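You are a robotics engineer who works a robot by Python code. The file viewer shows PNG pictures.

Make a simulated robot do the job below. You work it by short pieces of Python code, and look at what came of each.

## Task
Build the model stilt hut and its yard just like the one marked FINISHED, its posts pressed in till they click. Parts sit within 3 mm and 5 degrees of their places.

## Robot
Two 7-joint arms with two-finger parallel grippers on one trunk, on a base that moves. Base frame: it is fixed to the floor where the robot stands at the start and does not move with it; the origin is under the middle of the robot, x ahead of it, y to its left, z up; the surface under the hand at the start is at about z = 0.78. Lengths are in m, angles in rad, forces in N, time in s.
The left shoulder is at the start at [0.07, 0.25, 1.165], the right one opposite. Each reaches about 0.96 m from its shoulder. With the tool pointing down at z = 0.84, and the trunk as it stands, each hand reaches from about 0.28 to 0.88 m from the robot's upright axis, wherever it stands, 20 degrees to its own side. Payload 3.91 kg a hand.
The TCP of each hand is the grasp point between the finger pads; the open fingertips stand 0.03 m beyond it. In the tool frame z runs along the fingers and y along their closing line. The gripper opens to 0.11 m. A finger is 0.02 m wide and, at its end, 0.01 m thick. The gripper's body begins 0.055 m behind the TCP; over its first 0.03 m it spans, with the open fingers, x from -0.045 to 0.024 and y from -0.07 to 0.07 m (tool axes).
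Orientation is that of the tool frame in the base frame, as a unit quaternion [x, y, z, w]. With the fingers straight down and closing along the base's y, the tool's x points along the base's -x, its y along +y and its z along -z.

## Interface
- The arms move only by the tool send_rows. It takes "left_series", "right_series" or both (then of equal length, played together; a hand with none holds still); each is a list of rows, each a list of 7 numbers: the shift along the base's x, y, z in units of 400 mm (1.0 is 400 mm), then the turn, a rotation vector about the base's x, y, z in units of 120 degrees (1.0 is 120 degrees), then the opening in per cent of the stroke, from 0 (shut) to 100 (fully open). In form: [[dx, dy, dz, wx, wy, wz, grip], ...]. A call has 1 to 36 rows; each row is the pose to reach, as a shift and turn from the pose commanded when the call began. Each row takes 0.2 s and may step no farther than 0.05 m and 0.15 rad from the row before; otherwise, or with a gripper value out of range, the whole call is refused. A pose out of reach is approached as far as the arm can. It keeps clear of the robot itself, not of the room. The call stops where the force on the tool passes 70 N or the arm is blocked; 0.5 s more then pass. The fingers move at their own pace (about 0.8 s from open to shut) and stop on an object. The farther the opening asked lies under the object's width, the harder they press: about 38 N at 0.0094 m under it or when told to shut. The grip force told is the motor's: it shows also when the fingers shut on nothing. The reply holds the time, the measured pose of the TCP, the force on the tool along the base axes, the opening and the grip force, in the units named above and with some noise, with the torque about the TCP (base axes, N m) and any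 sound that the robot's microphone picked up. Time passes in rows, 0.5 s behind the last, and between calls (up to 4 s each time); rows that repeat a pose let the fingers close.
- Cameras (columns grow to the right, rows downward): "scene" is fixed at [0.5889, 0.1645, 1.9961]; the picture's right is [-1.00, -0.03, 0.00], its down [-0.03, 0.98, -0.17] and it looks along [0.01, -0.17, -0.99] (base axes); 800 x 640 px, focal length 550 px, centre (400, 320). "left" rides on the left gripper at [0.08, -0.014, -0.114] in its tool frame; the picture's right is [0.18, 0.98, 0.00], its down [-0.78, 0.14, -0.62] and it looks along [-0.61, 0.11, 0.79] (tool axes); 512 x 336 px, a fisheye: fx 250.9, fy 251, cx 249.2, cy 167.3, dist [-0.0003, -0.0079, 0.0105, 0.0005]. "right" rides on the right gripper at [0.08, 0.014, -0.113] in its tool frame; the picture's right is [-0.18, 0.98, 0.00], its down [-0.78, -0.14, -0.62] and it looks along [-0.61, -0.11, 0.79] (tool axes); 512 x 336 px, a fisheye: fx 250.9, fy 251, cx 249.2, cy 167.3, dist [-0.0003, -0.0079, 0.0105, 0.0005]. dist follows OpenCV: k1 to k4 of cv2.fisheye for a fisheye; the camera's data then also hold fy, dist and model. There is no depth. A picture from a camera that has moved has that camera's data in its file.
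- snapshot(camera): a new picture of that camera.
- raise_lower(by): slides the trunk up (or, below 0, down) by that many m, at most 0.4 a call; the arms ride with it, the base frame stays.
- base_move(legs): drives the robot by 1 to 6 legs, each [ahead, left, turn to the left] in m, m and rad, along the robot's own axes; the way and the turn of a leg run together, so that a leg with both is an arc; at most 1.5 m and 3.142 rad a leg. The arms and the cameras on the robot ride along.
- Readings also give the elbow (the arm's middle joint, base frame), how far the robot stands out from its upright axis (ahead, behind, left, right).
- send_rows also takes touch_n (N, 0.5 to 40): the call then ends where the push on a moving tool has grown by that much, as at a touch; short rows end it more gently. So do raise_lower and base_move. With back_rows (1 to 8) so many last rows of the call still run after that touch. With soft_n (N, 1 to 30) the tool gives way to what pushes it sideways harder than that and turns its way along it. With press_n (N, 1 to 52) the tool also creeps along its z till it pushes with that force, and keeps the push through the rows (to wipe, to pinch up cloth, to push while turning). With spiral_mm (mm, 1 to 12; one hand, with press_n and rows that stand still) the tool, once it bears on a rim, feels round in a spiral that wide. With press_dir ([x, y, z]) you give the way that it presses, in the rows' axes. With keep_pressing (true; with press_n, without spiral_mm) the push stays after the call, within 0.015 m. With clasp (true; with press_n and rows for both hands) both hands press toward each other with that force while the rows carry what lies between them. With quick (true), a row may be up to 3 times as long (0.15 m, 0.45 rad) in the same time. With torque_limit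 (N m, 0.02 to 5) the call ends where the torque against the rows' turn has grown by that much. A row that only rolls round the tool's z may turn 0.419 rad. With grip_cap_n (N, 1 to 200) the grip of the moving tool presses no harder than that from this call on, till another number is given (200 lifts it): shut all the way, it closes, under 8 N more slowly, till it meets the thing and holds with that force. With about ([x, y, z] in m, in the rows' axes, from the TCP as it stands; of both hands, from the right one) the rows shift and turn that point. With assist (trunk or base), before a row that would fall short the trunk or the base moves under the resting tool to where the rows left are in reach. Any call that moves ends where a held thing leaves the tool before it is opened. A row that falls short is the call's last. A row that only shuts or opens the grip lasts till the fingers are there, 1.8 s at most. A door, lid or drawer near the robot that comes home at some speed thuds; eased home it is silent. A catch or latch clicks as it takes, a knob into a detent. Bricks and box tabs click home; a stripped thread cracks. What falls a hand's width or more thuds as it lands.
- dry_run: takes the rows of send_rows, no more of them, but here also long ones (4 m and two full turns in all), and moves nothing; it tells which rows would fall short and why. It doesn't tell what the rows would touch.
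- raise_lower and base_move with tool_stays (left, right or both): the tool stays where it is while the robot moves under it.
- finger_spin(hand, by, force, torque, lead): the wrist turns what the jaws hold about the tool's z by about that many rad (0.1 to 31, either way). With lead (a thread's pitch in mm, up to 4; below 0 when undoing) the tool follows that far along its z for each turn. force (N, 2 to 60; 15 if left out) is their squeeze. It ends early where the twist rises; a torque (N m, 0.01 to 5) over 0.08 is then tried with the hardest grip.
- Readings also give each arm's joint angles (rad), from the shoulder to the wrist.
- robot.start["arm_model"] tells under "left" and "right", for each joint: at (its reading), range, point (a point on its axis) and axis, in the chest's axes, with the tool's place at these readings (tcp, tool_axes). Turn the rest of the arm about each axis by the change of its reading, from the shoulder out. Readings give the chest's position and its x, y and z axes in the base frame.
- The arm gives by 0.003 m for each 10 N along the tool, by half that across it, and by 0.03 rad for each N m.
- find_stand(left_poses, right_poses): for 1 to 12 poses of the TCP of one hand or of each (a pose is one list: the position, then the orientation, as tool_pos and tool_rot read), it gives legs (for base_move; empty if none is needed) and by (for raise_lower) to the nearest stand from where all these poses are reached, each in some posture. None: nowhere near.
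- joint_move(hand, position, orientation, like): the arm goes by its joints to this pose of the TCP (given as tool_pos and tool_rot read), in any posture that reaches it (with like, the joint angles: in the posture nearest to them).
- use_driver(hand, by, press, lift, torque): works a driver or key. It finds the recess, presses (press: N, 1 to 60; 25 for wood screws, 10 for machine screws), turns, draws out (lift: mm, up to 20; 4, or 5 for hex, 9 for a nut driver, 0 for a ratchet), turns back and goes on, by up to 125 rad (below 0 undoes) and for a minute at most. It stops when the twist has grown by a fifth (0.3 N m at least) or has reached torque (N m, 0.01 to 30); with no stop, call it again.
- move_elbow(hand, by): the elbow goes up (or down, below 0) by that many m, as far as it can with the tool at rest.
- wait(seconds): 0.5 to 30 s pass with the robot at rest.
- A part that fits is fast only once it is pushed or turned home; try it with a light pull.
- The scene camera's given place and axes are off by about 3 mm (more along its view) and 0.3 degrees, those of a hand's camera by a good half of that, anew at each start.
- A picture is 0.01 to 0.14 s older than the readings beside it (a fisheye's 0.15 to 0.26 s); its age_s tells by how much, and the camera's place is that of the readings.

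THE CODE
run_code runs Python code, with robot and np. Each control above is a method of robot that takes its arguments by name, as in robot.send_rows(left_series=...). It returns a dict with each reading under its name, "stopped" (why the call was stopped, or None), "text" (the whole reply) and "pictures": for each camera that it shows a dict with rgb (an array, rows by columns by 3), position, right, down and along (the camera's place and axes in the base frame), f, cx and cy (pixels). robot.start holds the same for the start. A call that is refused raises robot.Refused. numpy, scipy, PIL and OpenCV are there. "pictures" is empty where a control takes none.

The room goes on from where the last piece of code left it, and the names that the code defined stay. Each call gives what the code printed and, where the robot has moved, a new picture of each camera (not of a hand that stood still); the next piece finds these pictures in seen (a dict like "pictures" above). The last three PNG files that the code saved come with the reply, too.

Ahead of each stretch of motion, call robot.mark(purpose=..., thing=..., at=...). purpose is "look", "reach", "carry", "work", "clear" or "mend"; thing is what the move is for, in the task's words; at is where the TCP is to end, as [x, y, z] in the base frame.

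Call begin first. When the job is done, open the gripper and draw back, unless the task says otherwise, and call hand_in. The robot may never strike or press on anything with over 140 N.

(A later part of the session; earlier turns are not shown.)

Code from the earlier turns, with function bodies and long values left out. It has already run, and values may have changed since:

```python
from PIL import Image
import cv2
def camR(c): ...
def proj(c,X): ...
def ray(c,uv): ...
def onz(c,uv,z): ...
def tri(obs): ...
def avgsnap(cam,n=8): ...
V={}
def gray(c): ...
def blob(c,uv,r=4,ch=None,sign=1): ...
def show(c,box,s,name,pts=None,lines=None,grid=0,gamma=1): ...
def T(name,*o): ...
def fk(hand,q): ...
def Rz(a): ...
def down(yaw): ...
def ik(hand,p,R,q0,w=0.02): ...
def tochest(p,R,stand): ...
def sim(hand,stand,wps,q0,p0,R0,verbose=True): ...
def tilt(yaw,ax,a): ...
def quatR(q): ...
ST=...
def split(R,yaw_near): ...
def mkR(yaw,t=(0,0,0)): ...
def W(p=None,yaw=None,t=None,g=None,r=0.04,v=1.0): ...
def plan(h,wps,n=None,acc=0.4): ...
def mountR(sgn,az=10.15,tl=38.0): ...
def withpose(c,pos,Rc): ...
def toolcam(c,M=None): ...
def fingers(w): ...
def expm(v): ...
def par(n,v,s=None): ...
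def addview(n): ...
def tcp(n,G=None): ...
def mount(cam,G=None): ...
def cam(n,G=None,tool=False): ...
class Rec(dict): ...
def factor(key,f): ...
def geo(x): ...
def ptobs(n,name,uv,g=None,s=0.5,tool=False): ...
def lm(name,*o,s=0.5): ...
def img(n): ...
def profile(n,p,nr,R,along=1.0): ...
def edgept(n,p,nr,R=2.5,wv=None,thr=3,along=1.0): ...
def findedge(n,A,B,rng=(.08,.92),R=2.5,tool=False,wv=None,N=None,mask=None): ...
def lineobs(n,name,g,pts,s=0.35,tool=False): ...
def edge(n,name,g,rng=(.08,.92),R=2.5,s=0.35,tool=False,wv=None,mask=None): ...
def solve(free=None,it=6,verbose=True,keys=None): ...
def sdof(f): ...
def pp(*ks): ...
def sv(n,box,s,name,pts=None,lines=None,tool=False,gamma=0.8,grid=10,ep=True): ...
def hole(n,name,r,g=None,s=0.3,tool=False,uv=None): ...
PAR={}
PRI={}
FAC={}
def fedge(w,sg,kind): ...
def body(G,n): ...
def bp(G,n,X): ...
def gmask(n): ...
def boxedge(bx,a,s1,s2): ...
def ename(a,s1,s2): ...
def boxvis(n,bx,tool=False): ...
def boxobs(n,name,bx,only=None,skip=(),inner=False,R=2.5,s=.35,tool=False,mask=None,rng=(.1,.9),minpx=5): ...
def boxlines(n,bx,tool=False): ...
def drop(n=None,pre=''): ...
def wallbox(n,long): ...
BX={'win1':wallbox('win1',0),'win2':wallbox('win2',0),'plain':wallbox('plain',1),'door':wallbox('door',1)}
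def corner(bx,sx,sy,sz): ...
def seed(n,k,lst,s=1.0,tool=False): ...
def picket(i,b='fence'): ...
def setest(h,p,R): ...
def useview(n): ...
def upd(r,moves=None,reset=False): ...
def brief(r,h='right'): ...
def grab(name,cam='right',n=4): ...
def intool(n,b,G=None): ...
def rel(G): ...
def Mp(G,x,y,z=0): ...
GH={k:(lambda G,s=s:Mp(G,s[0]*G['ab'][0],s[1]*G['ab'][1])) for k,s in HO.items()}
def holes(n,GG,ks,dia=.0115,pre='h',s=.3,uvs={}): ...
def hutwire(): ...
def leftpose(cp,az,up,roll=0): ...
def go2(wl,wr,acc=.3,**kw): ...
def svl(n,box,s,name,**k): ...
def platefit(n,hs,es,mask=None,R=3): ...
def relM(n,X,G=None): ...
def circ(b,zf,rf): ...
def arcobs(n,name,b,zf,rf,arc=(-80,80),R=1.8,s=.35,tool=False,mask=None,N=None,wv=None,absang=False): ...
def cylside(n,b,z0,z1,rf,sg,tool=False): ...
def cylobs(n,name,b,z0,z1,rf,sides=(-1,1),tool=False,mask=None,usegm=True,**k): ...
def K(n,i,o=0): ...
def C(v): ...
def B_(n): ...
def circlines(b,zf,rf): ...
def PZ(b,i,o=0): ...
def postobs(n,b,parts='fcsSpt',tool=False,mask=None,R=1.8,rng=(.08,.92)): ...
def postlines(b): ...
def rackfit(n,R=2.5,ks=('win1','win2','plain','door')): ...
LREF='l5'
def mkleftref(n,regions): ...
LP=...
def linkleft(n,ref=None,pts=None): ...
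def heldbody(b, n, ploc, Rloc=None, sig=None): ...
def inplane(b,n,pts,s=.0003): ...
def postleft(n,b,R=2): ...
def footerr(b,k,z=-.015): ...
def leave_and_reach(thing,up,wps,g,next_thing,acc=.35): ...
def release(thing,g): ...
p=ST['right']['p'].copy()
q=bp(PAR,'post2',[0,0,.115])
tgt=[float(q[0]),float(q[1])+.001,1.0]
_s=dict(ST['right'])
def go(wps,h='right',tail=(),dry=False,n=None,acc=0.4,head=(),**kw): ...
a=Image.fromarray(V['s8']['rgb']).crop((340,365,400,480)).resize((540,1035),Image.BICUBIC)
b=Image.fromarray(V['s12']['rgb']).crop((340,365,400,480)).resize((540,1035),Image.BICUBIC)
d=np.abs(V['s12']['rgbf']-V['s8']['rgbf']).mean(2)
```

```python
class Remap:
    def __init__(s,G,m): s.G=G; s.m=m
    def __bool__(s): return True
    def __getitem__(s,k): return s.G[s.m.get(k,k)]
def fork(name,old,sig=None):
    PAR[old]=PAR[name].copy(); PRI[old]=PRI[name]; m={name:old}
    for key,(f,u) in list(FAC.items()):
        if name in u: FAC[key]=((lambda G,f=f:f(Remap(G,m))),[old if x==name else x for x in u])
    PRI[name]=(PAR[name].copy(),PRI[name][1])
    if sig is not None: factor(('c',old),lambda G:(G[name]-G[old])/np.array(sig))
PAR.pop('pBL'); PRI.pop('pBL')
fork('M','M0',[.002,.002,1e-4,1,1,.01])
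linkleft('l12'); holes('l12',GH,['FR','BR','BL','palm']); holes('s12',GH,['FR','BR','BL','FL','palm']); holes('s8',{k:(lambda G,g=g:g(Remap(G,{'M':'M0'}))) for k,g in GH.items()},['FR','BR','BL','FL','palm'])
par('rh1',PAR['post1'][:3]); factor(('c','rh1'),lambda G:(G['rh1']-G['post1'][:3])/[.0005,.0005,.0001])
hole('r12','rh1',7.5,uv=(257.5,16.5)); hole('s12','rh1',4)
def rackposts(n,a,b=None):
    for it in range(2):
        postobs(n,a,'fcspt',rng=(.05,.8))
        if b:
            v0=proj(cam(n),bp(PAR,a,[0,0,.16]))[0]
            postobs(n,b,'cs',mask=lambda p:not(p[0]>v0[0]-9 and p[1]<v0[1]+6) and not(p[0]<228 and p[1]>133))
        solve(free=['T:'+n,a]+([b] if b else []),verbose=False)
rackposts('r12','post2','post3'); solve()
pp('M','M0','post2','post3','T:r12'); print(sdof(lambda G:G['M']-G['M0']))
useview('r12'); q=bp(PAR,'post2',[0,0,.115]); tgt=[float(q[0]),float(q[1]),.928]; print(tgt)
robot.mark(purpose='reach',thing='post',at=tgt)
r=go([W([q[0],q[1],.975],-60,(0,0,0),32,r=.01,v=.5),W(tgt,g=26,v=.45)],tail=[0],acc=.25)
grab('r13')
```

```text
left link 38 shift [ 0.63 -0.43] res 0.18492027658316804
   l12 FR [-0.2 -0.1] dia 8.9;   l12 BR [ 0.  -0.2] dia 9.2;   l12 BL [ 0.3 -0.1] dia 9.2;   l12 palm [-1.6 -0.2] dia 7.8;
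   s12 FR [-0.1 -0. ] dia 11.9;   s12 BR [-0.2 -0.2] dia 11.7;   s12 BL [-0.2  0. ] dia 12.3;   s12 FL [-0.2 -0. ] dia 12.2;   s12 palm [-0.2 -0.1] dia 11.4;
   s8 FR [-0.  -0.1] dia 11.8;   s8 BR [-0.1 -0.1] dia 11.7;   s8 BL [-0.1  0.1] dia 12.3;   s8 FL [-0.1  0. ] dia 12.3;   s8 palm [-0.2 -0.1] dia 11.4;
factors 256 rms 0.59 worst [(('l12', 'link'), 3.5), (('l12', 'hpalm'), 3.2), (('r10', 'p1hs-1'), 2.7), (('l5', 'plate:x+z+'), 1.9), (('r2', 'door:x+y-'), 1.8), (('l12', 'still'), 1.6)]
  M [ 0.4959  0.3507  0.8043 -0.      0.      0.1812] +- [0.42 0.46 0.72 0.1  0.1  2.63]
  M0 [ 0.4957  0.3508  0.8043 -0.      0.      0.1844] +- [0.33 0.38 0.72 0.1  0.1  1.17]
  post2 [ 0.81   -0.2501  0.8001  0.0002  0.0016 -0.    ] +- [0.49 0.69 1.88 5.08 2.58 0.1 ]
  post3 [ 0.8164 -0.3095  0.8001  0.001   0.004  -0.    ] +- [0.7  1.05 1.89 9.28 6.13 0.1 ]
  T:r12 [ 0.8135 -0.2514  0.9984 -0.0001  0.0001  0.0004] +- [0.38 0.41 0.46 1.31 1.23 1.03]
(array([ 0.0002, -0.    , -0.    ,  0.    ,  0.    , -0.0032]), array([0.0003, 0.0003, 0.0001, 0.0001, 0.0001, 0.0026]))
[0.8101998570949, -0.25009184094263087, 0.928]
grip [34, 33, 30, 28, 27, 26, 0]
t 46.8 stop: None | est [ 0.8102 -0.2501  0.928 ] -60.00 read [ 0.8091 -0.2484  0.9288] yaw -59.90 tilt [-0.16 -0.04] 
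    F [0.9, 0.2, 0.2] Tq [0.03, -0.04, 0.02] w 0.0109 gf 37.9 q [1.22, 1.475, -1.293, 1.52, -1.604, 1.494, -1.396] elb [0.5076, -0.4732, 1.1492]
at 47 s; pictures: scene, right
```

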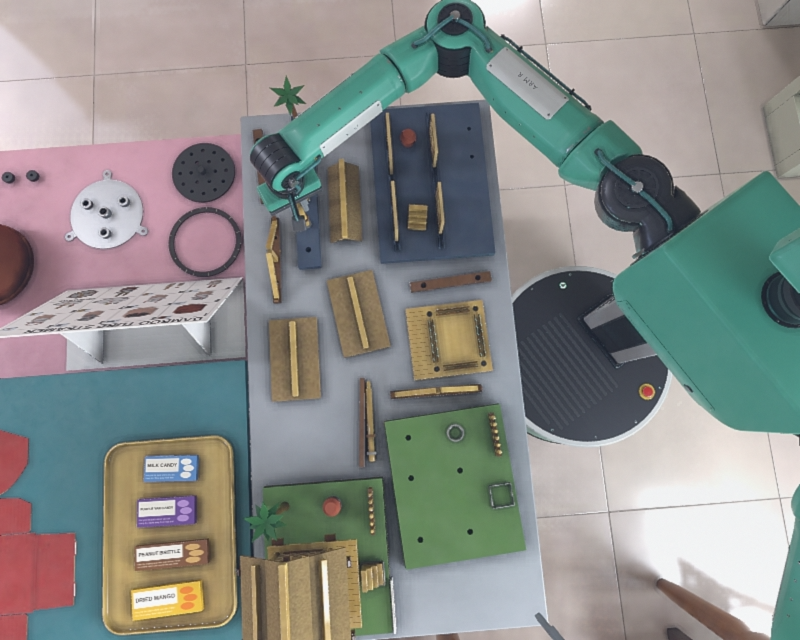

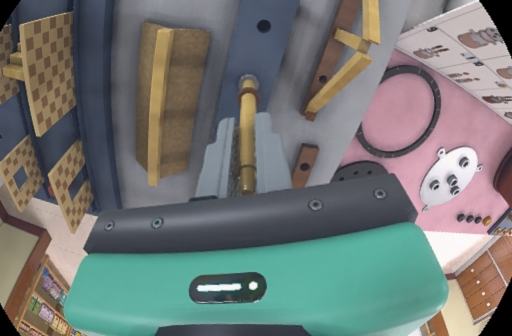

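```python
FAC.pop(('l12','hpalm'))
src_l=r'''
def linkleft(n,ref=None,pts=None):
    ref=ref or LREF; pts=LP if pts is None else pts
    def pre(k):
        g=cv2.GaussianBlur(gray(V[k]),(0,0),.6); g=g-cv2.GaussianBlur(g,(0,0),6); return (g/ g[5:128,320:420].std()).astype(np.float32)
    a,b=pre(ref),pre(n); good=[]; w=6
    d0=np.array(cv2.phaseCorrelate(a[5:128,315:425],b[5:128,315:425],cv2.createHanningWindow((110,123),cv2.CV_32F))[0])
    for x,y,dep in pts:
        x,y=int(x),max(int(y),w+3)
        Tm=a[y-w:y+w+1,x-w:x+w+1]; d=d0.copy()
        gy,gx=np.gradient(a[y-w-1:y+w+2,x-w-1:x+w+2]); J=np.c_[gx[1:-1,1:-1].ravel(),gy[1:-1,1:-1].ravel()]
        for it in range(12):
            Pb=cv2.getRectSubPix(b,(2*w+1,2*w+1),(float(x+d[0]),float(y+d[1]))); d-=np.linalg.lstsq(J,(Pb-Tm).ravel(),rcond=None)[0]
            if np.abs(d-d0).max()>4: break
        if np.abs(d-d0).max()<4 and np.corrcoef(Pb.ravel(),Tm.ravel())[0,1]>.96: good.append((x+.5,y+.5,dep,*d))
    good=np.array(good); factor((n,'still'),lambda G:(tcp(n,G)[0]-tcp(ref,G)[0])/.003)
    for it in range(2):
        q=ray(withpose(V[ref],np.zeros(3),np.eye(3)),good[:,:2])*good[:,2:3]; uv=good[:,:2]+good[:,3:]; k=1/.15/np.sqrt(len(q)/8)
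        def f(G,q=q,uv=uv,k=k):
            c0=cam(ref,G); return ((proj(cam(n,G),c0['position']+q@camR(c0))-uv)*k).ravel()
        factor((n,'link'),f); solve(free=['T:'+n],verbose=False,it=2)
        e=np.linalg.norm(f(PAR).reshape(-1,2),axis=1)/k; good=good[e<max(2.5*np.median(e),.15)]
    print('left link',len(good),'shift',np.median(good[:,3:],0).round(2),'res %.2f'%np.median(e),'moved',(tcp(n)[0]-tcp(ref)[0]).round(4))
'''
exec(src_l); linkleft('l12'); linkleft('l10')
rackfit('r13',ks=('plain',)); hole('r13','rh1',9); postobs('r13','post2','f'); solve(); pp('T:r13','M')
def carrypost(n,k,yaw):
    useview(n); p=ST['right']['p']; ZG=p[2]
    h=GH[k](PAR); tgt=[float(h[0]),float(h[1]),float(h[2]+.027+(ZG-0.800))]
    robot.mark(purpose='carry',thing='post',at=tgt)
    return go([W([p[0],p[1],p[2]+.025],v=.35,r=0.004),W([p[0],p[1],1.035],v=.8,r=.05),W([h[0],h[1],1.035],yaw,(0,0,0),r=.05),W(tgt,v=.5)],acc=.3),ZG
r,ZG=carrypost('r13','BL',20)
grab('r14'); grab('l14','left',8)
def fitheld(nr,nl,b,k,hs,es,lhs):
    linkleft(nl)
    platefit(nr,hs,es,mask=lambda p:not(233<p[0]<262 and p[1]>60))
    heldbody(b,nr,[-.001,0,ZG-.8],sig=[1,1,1,.02,.02,1e-4]); inplane(b,nr,[[0,0,.10],[0,0,.135]])
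    factor((nr,b+'z'),lambda G:np.array([(intool(nr,b,G)[0][2]-(ZG-G['prack'][2]))/.001]))
    for it in range(2):
        postobs(nr,b,'fc',R=2.5-it*.7)
        arcobs(nr,'h'+k,lambda G:(GH[k](G),np.eye(3)),C(0.),C(.006),(-60,60),R=2)
        postleft(nl,b,R=2.6-.6*it); holes(nl,GH,lhs)
        solve(free=['T:'+nr,'T:'+nl,b,'M'])
    print(footerr(b,k),intool(nr,b)[0],intool(nr,b)[1][:,2],'tilt',np.degrees(PAR[b][3:5]))
    sv(nr,(215,55,280,200),7,'a.png',lines=postlines(b),pts=[GH[k](PAR)])
    u,v=proj(cam(nl),GH[k](PAR))[0].astype(int)
    svl(nl,(u-25,max(v-12,0),u+25,v+85),11,'b.png',lines=postlines(b)+[circlines(B_(b),C(-.015),C(.0052))],pts=[GH[k](PAR)])
fitheld('r14','l14','p2h','BL',['BR','palm'],['x+z+','y+z+'],['BL','FR','BR'])
```

```text
left link 32 shift [ 0.66 -0.47] res 0.13 moved [ 0.0006 -0.0016  0.0009]
left link 31 shift [ 0.11 -0.12] res 0.05 moved [-0.0005 -0.0001  0.0004]
factors 260 rms 0.51 worst [(('r10', 'p1hs-1'), 2.7), (('l5', 'plate:x+z+'), 1.9), (('l12', 'link'), 1.8), (('r2', 'door:x+y-'), 1.8)]
  T:r13 [ 0.8084 -0.248   0.9282  0.0002  0.0001  0.    ] +- [0.39 0.38 0.44 1.44 1.41 1.18]
  M [0.4959 0.3508 0.8043 0.     0.     0.1831] +- [0.41 0.46 0.73 0.1  0.1  2.68]
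grip [0, 0, 0, 0, 0, 0, 0, 0, 0, 0, 0, 0, 0, 0, 0, 0, 0, 0, 0, 0, 0, 0, 0, 0]
t 52.7 stop: None | est [0.5357 0.4211 0.9595] 20.00 read [0.537  0.4191 0.9584] yaw 19.92 tilt [-0.04  0.23] 
    F [0.2, 0.0, 0.2] Tq [0.0, 0.0, 0.01] w 0.0109 gf 38.1 q [1.468, 0.068, -1.426, 1.07, -1.724, 1.639, -1.841] elb [0.5448, 0.0443, 1.1285]
left link 27 shift [ 0.12 -0.1 ] res 0.04 moved [-0.0004 -0.0001  0.0004]
   r14 BR [-0.7  1.1] dia 10.9;   r14 palm [-0.5  1.2] dia 10.6;
   r14 BR [-0.   0.1] dia 10.9;   r14 palm [0.  0.2] dia 10.7;
   l14 BL [-0.   0.5] dia 10.3;   l14 FR [-0.  -0.1] dia 8.8;   l14 BR [ 0.  -0.1] dia 9.2;
factors 28 rms 1.19 worst [(('l14', 'p2hs-1'), 5.8)]
   l14 BL [-0.   0.4] dia 10.3;   l14 FR [-0.1 -0.1] dia 8.8;   l14 BR [ 0.  -0.1] dia 9.2;
factors 28 rms 0.59 worst [(('l14', 'p2hs+1'), 1.8)]
(array([0.0012, 0.0006, 0.0106]), array([0.0004, 0.0004, 0.0005])) [-0.0026  0.0003  0.1282] [-0.0092 -0.0027 -1.    ] tilt [0.2969 0.8156]
at 53 s; pictures: scene, right, a.png, b.png
```

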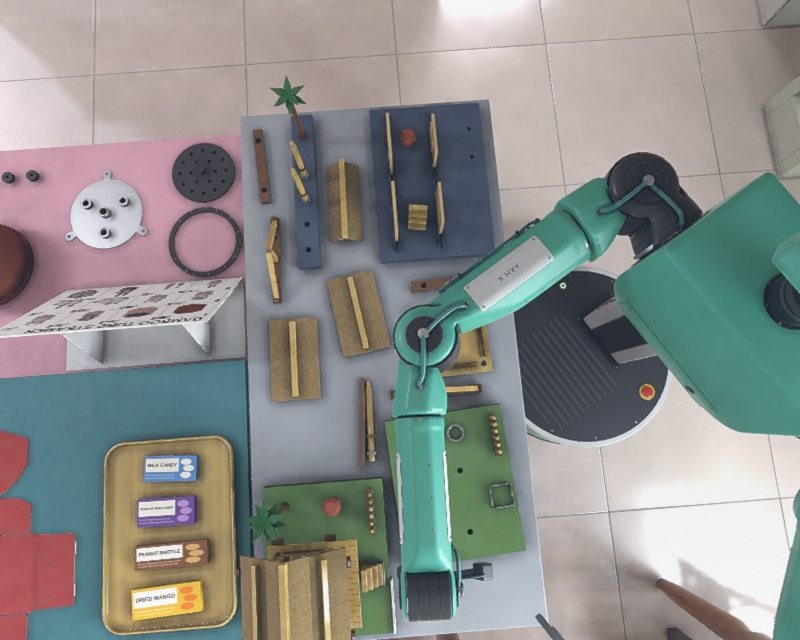

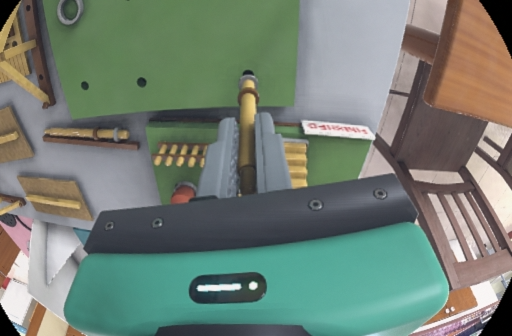

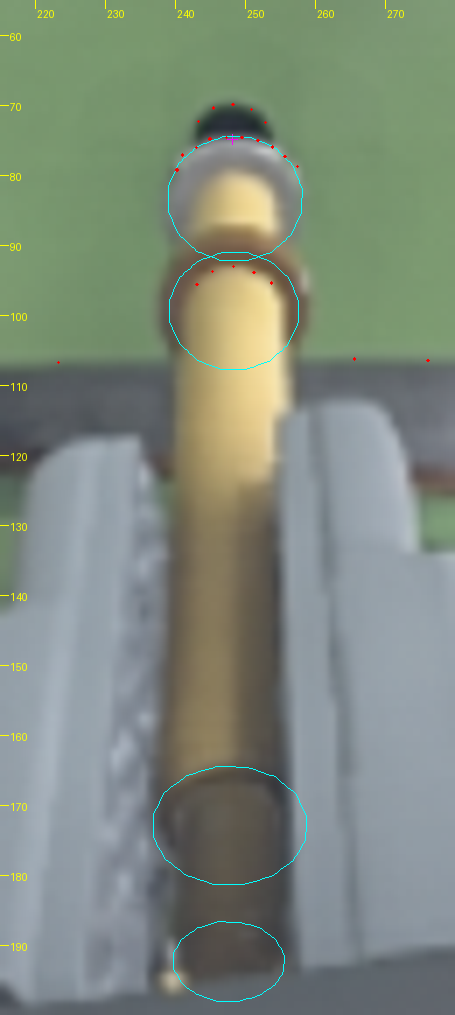

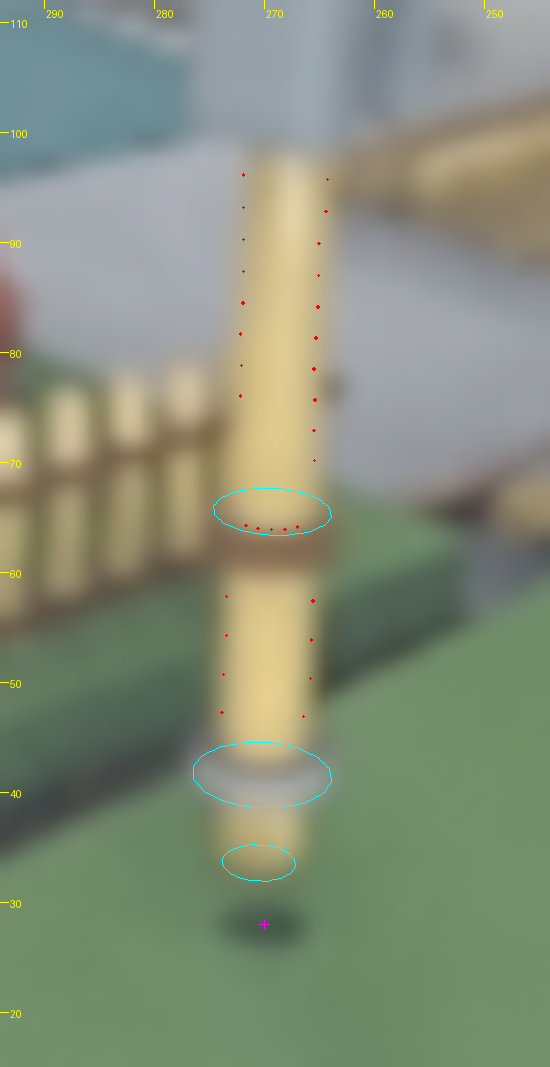

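```python
def presspost(n,b,k,d=None,extra=.0025):
    useview(n); p=ST['right']['p']; e=bp(PAR,b,[0,0,-.015])-GH[k](PAR); d=np.r_[-e[:2]*.85,0] if d is None else np.array(d)
    tgt=p+d+[0,0,-(e[2]+.015+extra)]
    robot.mark(purpose='work',thing='post',at=[float(x) for x in tgt])
    return go([W(p+d+[0,0,-(e[2]-.004)],t=(0,0,0),v=.1,r=0.002),W(tgt,v=.055)],touch_n=14,acc=.1)
r=presspost('r14','p2h','BL')
grab('l15','left'); svl('l15',(245,10,295,110),10,'b.png',pts=[GH['BL'](PAR)])
```

```text
grip [0, 0, 0, 0, 0, 0, 0, 0, 0, 0, 0]
t 55.0 stop: stopped in row 9 (right hand): the force on the tool changed by as much as was asked; the commanded pose now lies on the row's line, as far along as the tool got | est [0.535  0.4203 0.948 ] 20.04 read [0.535  0.4203 0.948 ] yaw 20.04 tilt [ 0.1  -0.56] 
    F [0.2, 0.0, 0.7] Tq [0.06, -0.08, -0.02] w 0.0109 gf 38.3 q [1.457, 0.07, -1.442, 1.084, -1.742, 1.62, -1.831] elb [0.5435, 0.0456, 1.1226]
   > stopped in row 9 (right hand): the force on the tool changed by as much as was asked; the commanded pose now lies on the row's line, as far along as the tool got
at 55 s; pictures: scene, right, b.png
```

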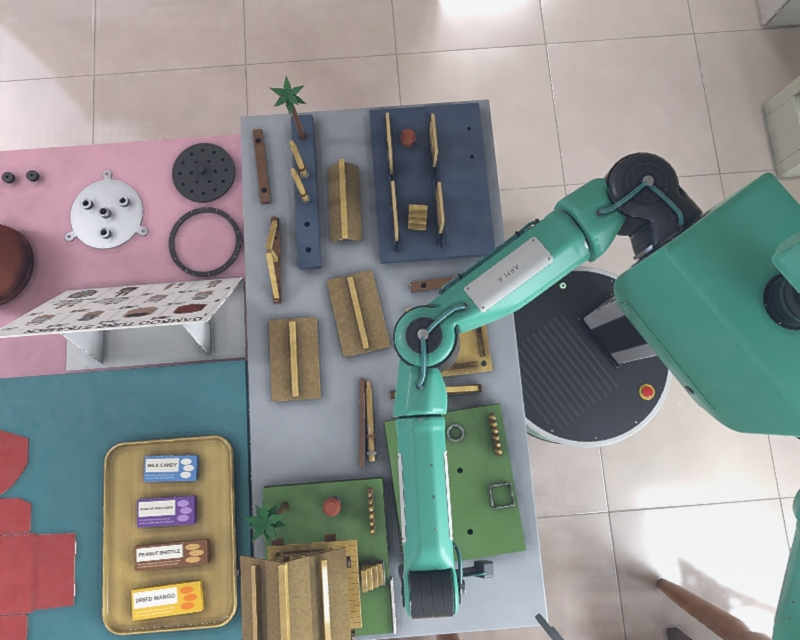

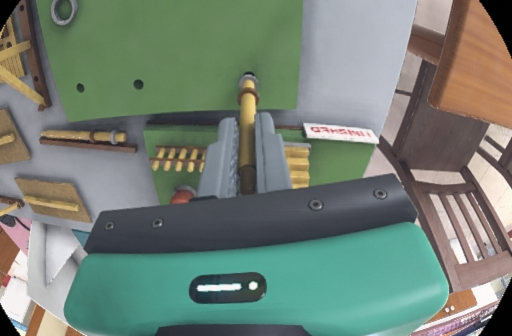

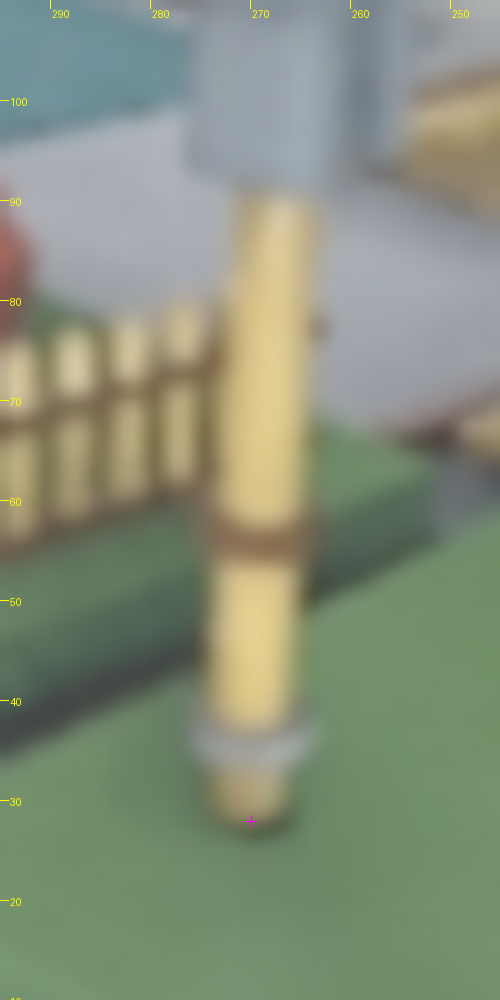

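```python
grab('r15'); 
def postleft(n,b,R=2,upper=(.004,.052)):
    bb=B_(b)
    if upper: cylobs(n,b+'s',bb,K('pd',3,upper[0]),K('pd',3,upper[1]),K('pd',4),R=R,s=.6)
    cylobs(n,b+'l',bb,C(.008),C(.03),K('pd',4),R=R,s=.25)
    arcobs(n,b+'C',bb,K('pd',3),K('pd',4),(-35,35),R=R,s=.5)
fitheld('r15','l15','p2i','BL',['BR','palm'],['x+z+','y+z+'],['FR','BR'])
print(split(tcp('r14')[1],20),split(tcp('r15')[1],20),tcp('r15')[0]-tcp('r14')[0])
```

```text
left link 30 shift [-0.04  0.45] res 0.09 moved [-0.0001  0.0002 -0.0004]
   r15 BR [-0.1  0.7] dia 10.8;   r15 palm [-0.2  0.9] dia 10.5;
   r15 BR [-0.  0.] dia 10.8;   r15 palm [-0.1  0.2] dia 10.5;
no arc r15 hBL
   l15 FR [-0.3 -0.2] dia 8.9;   l15 BR [ 0.2 -0.2] dia 9.2;
factors 34 rms 0.64 worst [(('l15', 'p2is-1'), 2.1)]
   l15 FR [-0.3 -0.1] dia 8.9;   l15 BR [ 0.2 -0.2] dia 9.2;
factors 35 rms 1.01 worst [(('r15', 'hBL'), 5.0)]
(array([ 0.0026, -0.0001, -0.0012]), array([0.0005, 0.0004, 0.0005])) [-0.0028  0.0003  0.1285] [-0.0084 -0.0021 -1.    ] tilt [ 0.0296 -0.0802]
(np.float64(19.86024635488433), array([0.0006, 0.0056, 0.    ])) (np.float64(19.907977356810775), array([ 0.0019, -0.0098,  0.    ])) [-0.001  -0.0009 -0.0115]
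at 55 s; pictures: a.png, b.png
```

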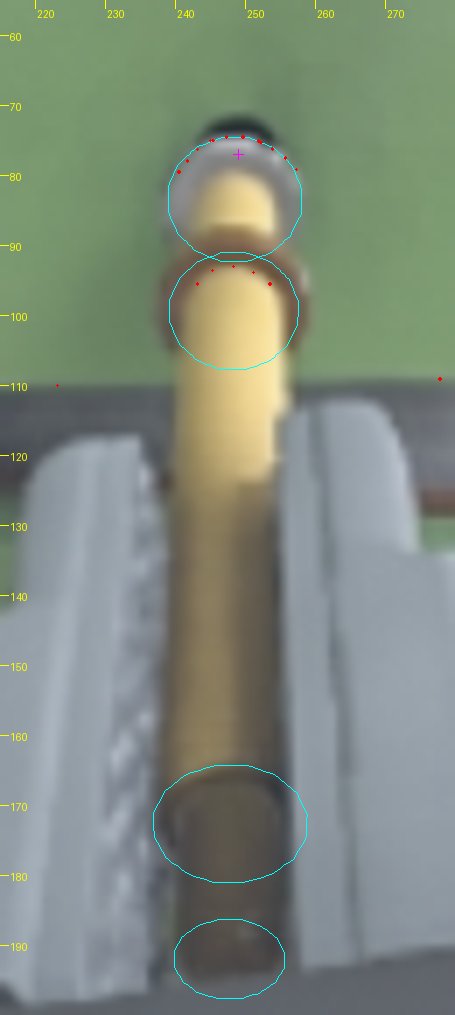

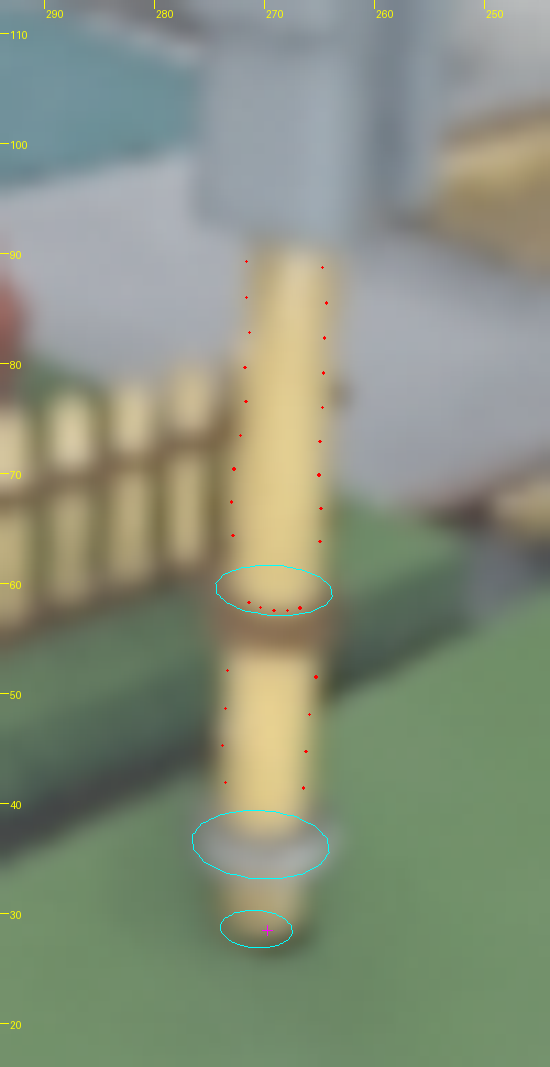

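```python
FAC.pop(('r15','hBL'))
useview('r15'); p=ST['right']['p']; d=np.array([-.0025,0.0001,0]); tgt=p+d+[0,0,-.0165]
robot.mark(purpose='work',thing='post',at=[float(x) for x in tgt])
r=go([W(p+d+[0,0,.0008],v=.04,r=0),W(tgt,v=.05)],touch_n=14,acc=.1)
grab('l16','left'); svl('l16',(245,10,295,110),10,'b.png',pts=[GH['BL'](PAR)])
```

```text
grip [0, 0, 0, 0, 0, 0, 0, 0, 0, 0]
t 57.3 stop: None | est [0.5322 0.4195 0.9301] 19.91 read [0.5326 0.4197 0.9335] yaw 20.04 tilt [ 0.33 -0.52] 
    F [2.9, 1.8, 8.5] Tq [0.04, -0.09, -0.04] w 0.0109 gf 38.0 q [1.438, 0.07, -1.45, 1.084, -1.749, 1.599, -1.829] elb [0.5441, 0.0469, 1.1154]
   > heard: snap
at 57 s; pictures: scene, right, b.png
```

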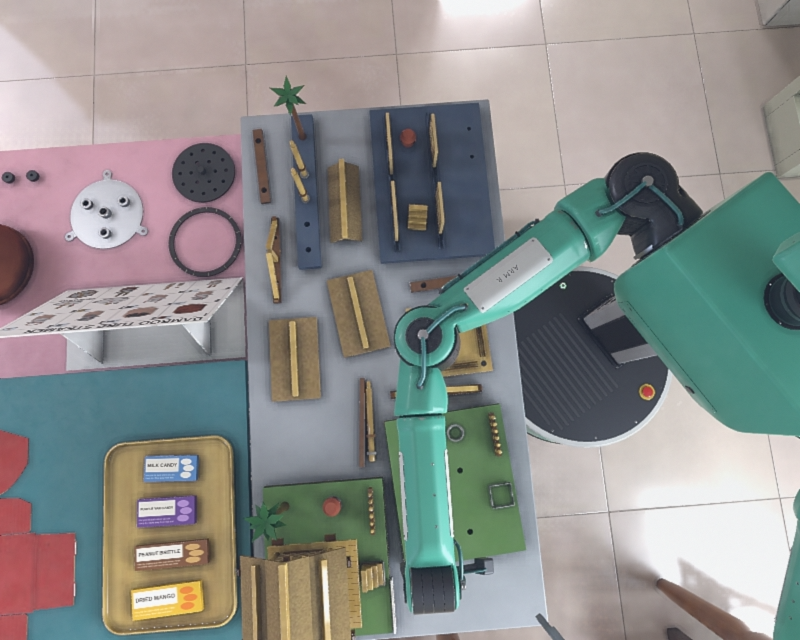

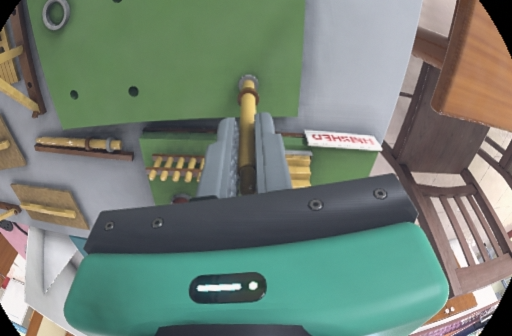

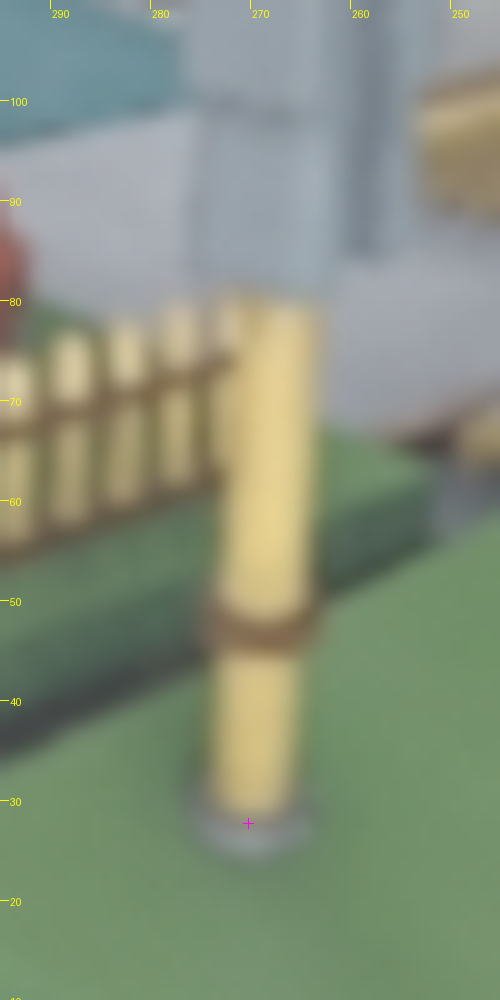

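```python
def clear(thing,g,z,v=.7,**k):
    p=ST['right']['p']; robot.mark(purpose='clear',thing=thing,at=[float(p[0]),float(p[1]),float(z)])
    return go([W([p[0],p[1],z],g=g,v=v,**k)],head=[g],acc=.5)
r=clear('post',32,1.005)
assert 'heard' not in r['text'] and r['right_width']>.03
grab('r16'); grab('l17','left',8)
q=bp(PAR,'post3',[0,0,.115]); tgt=[float(q[0]),float(q[1])+.001,1.0]
robot.mark(purpose='reach',thing='post',at=tgt)
p=ST['right']['p']
r=go([W([p[0]+.03,p[1]-.08,1.025],10,r=.04),W([q[0]-.02,q[1]+.06,1.025],-60,(0,0,0),34,r=.04),W(tgt)],acc=.35)
grab('r17'); grab('s17','scene')
rackfit('r17',ks=('door','win2')); rackposts('r17','post3','post4')
sv('r17',(0,0,340,230),4,'a.png',lines=postlines('post3')+postlines('post4')+boxlines('r17',BX['prack'])+sum([boxlines('r17',BX[k]) for k in('win1','win2','plain','door','rack')],[]))
sv('r16',(120,20,400,200),5,'b.png')
pp('T:r17','post3')
```

```text
grip [32, 32, 32, 32, 32]
t 59.5 stop: None | est [0.5322 0.4195 1.005 ] 19.91 read [0.5324 0.4181 1.0043] yaw 20.04 tilt [ 0.02 -0.11] 
    F [-0.1, 1.0, -0.7] Tq [-0.02, -0.01, 0.01] w 0.035 gf 0.0 q [1.532, 0.07, -1.407, 1.089, -1.688, 1.691, -1.822] elb [0.5478, 0.0476, 1.1534]
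grip [32, 32, 32, 32, 32, 32, 33, 33, 33, 33, 33, 33, 33, 34, 34, 34, 34, 34, 34, 34]
t 64.7 stop: None | est [ 0.8169 -0.3087  1.    ] -60.00 read [ 0.8157 -0.3086  0.9994] yaw -60.00 tilt [0.11 0.2 ] 
    F [0.2, 0.4, 0.3] Tq [0.0, 0.0, 0.0] w 0.0369 gf 0.0 q [1.292, 1.55, -1.216, 1.456, -1.583, 1.642, -1.531] elb [0.4896, -0.4925, 1.1643]
  T:r17 [ 0.8159 -0.3088  0.9995 -0.0004 -0.      0.0005] +- [0.23 0.33 0.41 1.36 1.23 0.99]
  post3 [ 0.8167 -0.3095  0.8003  0.0008  0.0013 -0.    ] +- [0.25 0.36 0.2  3.39 2.37 0.1 ]
at 65 s; pictures: scene, right, a.png, b.png
```

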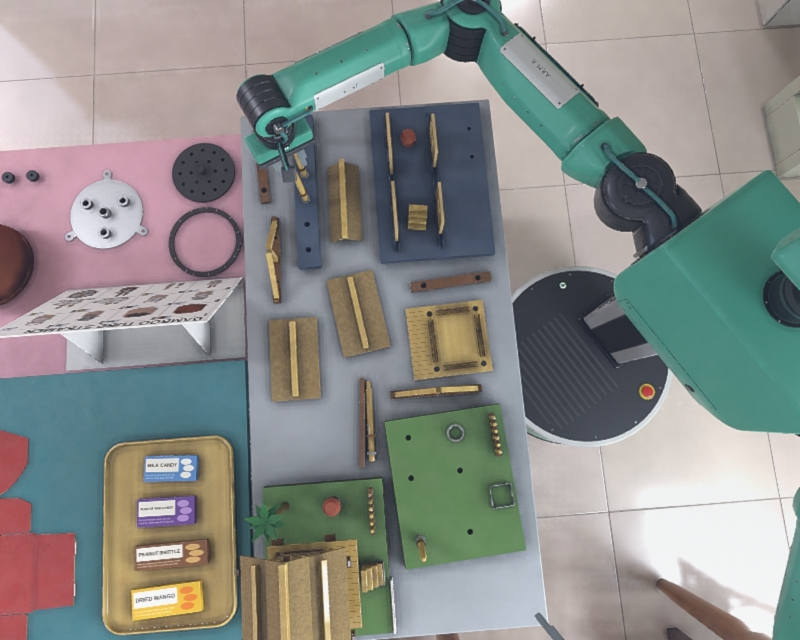

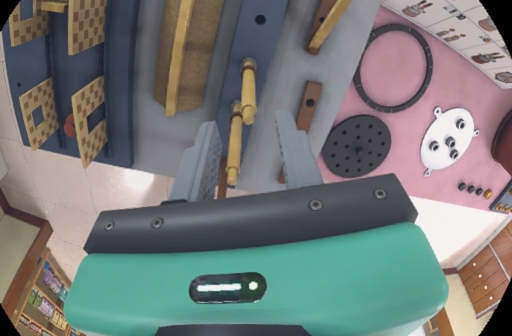

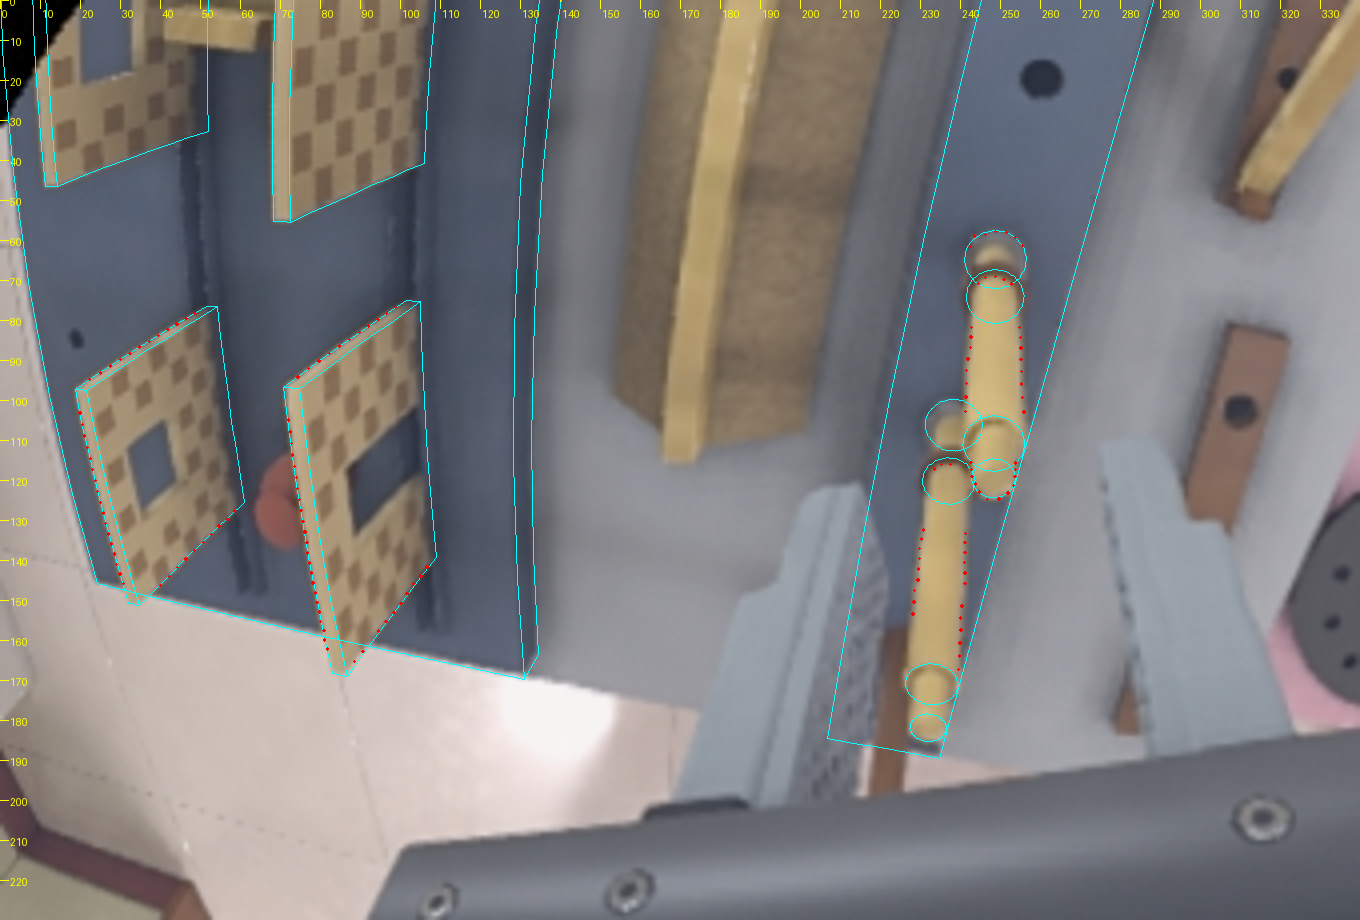

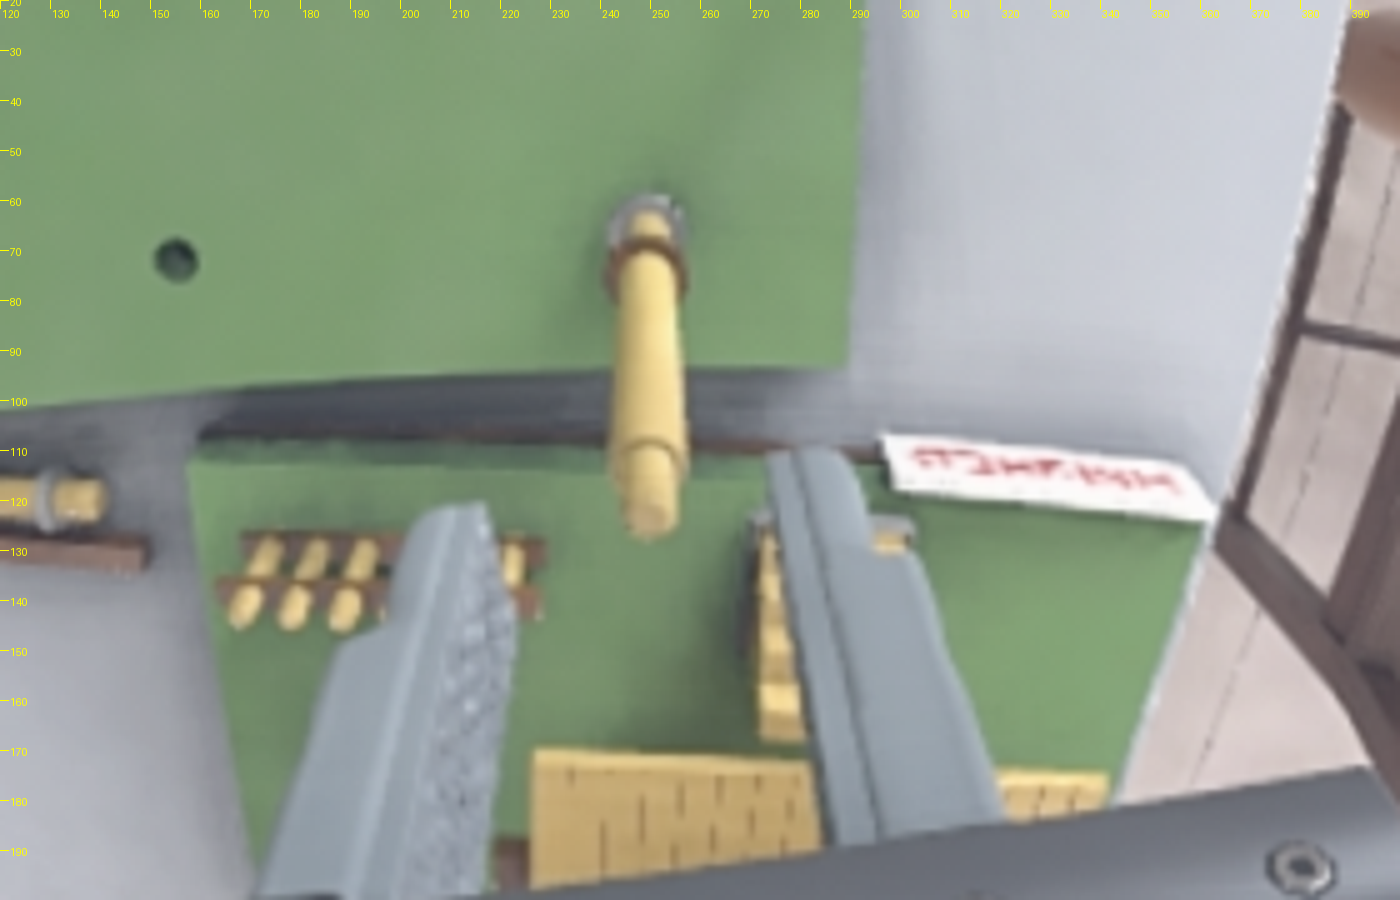

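```python
def grippost(n,b,yaw,z=.928):
    useview(n); q=bp(PAR,b,[0,0,.115]); tgt=[float(q[0]),float(q[1]),z]
    robot.mark(purpose='reach',thing='post',at=tgt)
    return go([W([q[0],q[1],.975],yaw,(0,0,0),32,r=.01,v=.5),W(tgt,g=26,v=.45)],tail=[0],acc=.25)
r=grippost('r17','post3',-60); assert .009<r['right_width']<.013
grab('r18'); rackfit('r18',ks=('door','win2')); postobs('r18','post3','f'); solve(free=['T:r18']); pp('T:r18')
r,ZG=carrypost('r18','FL',25)
grab('r19'); grab('l19','left',8)
sv('r19',(60,0,460,220),3.4,'a.png',pts=[g(PAR) for g in GH.values()],lines=boxlines('r19',BX['plate']))
svl('l19',(170,0,300,150),7,'b.png',pts=[g(PAR) for g in GH.values()])
```

```text
grip [34, 33, 31, 28, 27, 26, 0]
t 66.7 stop: None | est [ 0.8169 -0.3096  0.928 ] -60.00 read [ 0.8165 -0.3094  0.9282] yaw -60.00 tilt [0.16 0.04] 
    F [0.4, -0.7, -0.6] Tq [0.0, 0.02, 0.01] w 0.011 gf 38.2 q [1.178, 1.541, -1.283, 1.445, -1.567, 1.463, -1.534] elb [0.4924, -0.4883, 1.1592]
no edge r18 win2:y+z+
no edge r18 win2:y+z+
factors 6 rms 0.81 worst []
  T:r18 [ 0.8169 -0.3087  0.9283  0.0003  0.0008  0.0007] +- [0.36 0.34 0.42 1.42 1.39 1.  ]
grip [0, 0, 0, 0, 0, 0, 0, 0, 0, 0, 0, 0, 0, 0, 0, 0, 0, 0, 0, 0, 0, 0, 0, 0, 0, 0]
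t 72.9 stop: None | est [0.4338 0.4021 0.9596] 25.00 read [0.4333 0.4018 0.9588] yaw 24.96 tilt [ 0.25 -0.06] 
    F [0.3, 0.3, 0.6] Tq [0.0, -0.01, 0.04] w 0.011 gf 38.1 q [1.484, 0.072, -1.494, 1.358, -1.676, 1.616, -1.641] elb [0.5466, 0.0439, 1.1379]
at 73 s; pictures: scene, right, a.png, b.png
```

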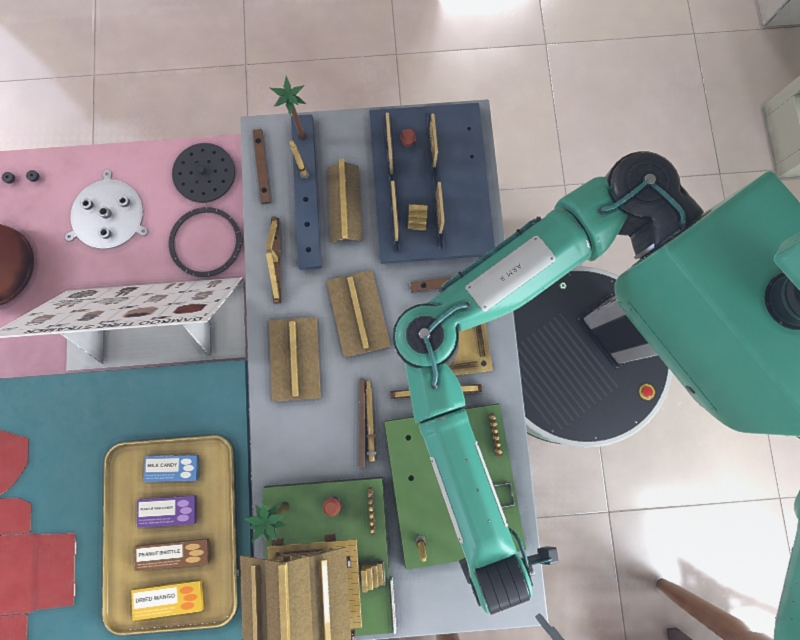

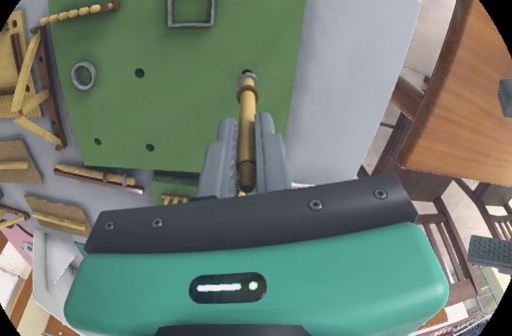

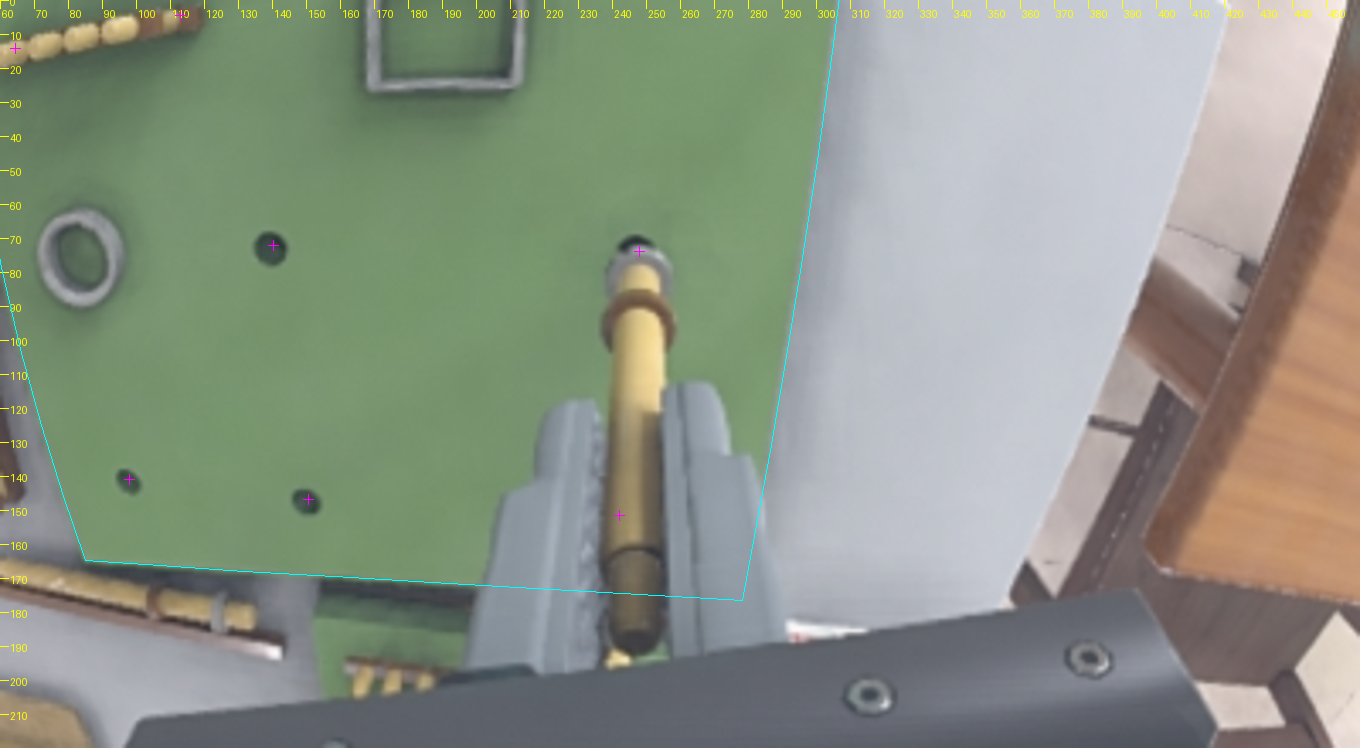

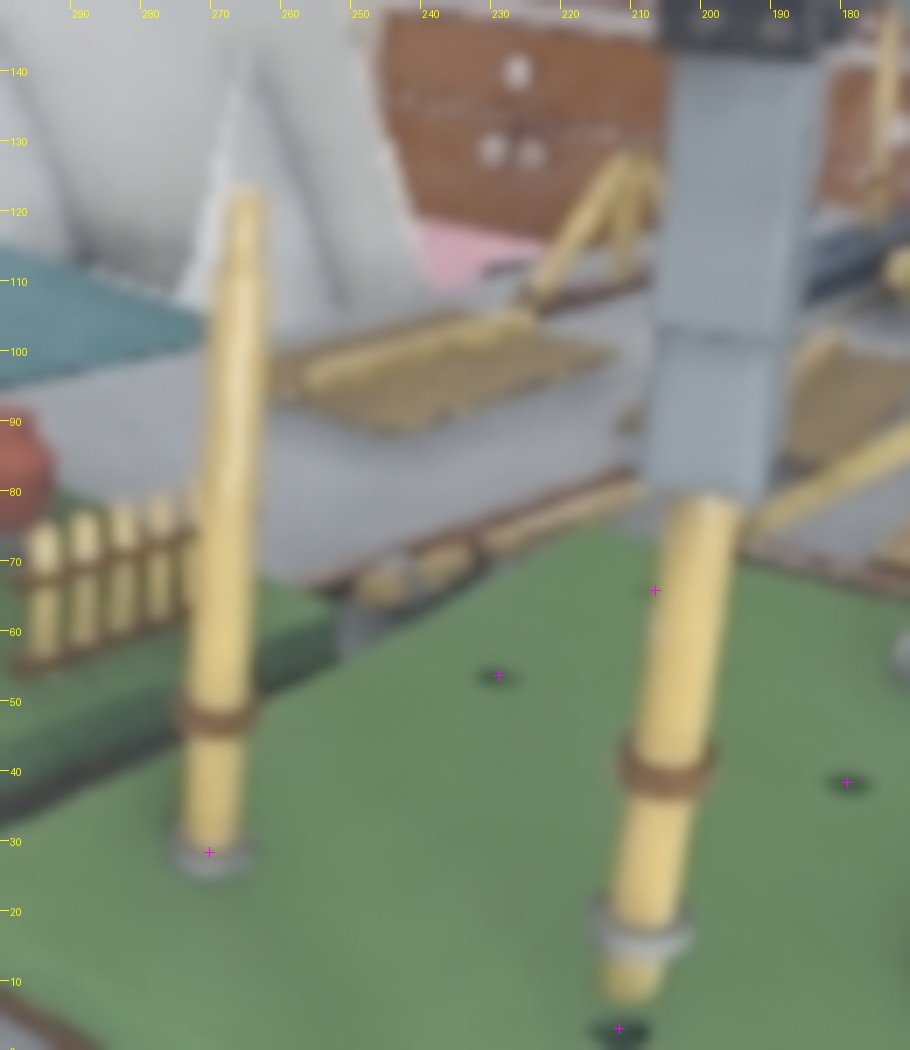

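```python
def postleft(n,b,R=2,upper=None):
    bb=B_(b); up=UP if upper is None else upper
    if up: cylobs(n,b+'s',bb,K('pd',3,up[0]),K('pd',3,up[1]),K('pd',4),R=R,s=.4)
    cylobs(n,b+'l',bb,C(.008),C(.03),K('pd',4),R=R,s=.25)
    arcobs(n,b+'C',bb,K('pd',3),K('pd',4),(-35,35),R=R,s=.5)
UP=(.004,.038)
fitheld('r19','l19','p3h','FL',['FR','BR','palm'],['x+z+','y+z+'],['FR','BR'])
```

```text
left link 28 shift [ 0.11 -0.04] res 0.06 moved [-0.0006 -0.0001  0.0004]
   r19 FR [-0.6  0.8] dia 11.0;   r19 BR [-0.4  0.6] dia 10.5;   r19 palm [-0.3  0.7] dia 9.9;
   r19 FR [-0.1  0.1] dia 11.0;   r19 BR [0.1 0.1] dia 10.5;   r19 palm [0.  0.1] dia 9.9;
   l19 FR [-0.1 -0.2] dia 8.7;   l19 BR [ 0.4 -0.2] dia 8.9;
factors 42 rms 0.66 worst [(('r19', 'hFL'), 2.4), (('l19', 'p3hl-1'), 1.5)]
   l19 FR [-0.  -0.1] dia 8.7;   l19 BR [ 0.5 -0.1] dia 8.9;
factors 42 rms 0.75 worst [(('r19', 'hFL'), 3.3), (('l19', 'p3hl-1'), 1.5)]
(array([-0.0011,  0.0012,  0.0114]), array([0.0004, 0.0004, 0.0004])) [-0.0006  0.0004  0.1281] [ 0.0007 -0.0038 -1.    ] tilt [ 0.3281 -0.1346]
at 73 s; pictures: a.png, b.png
```

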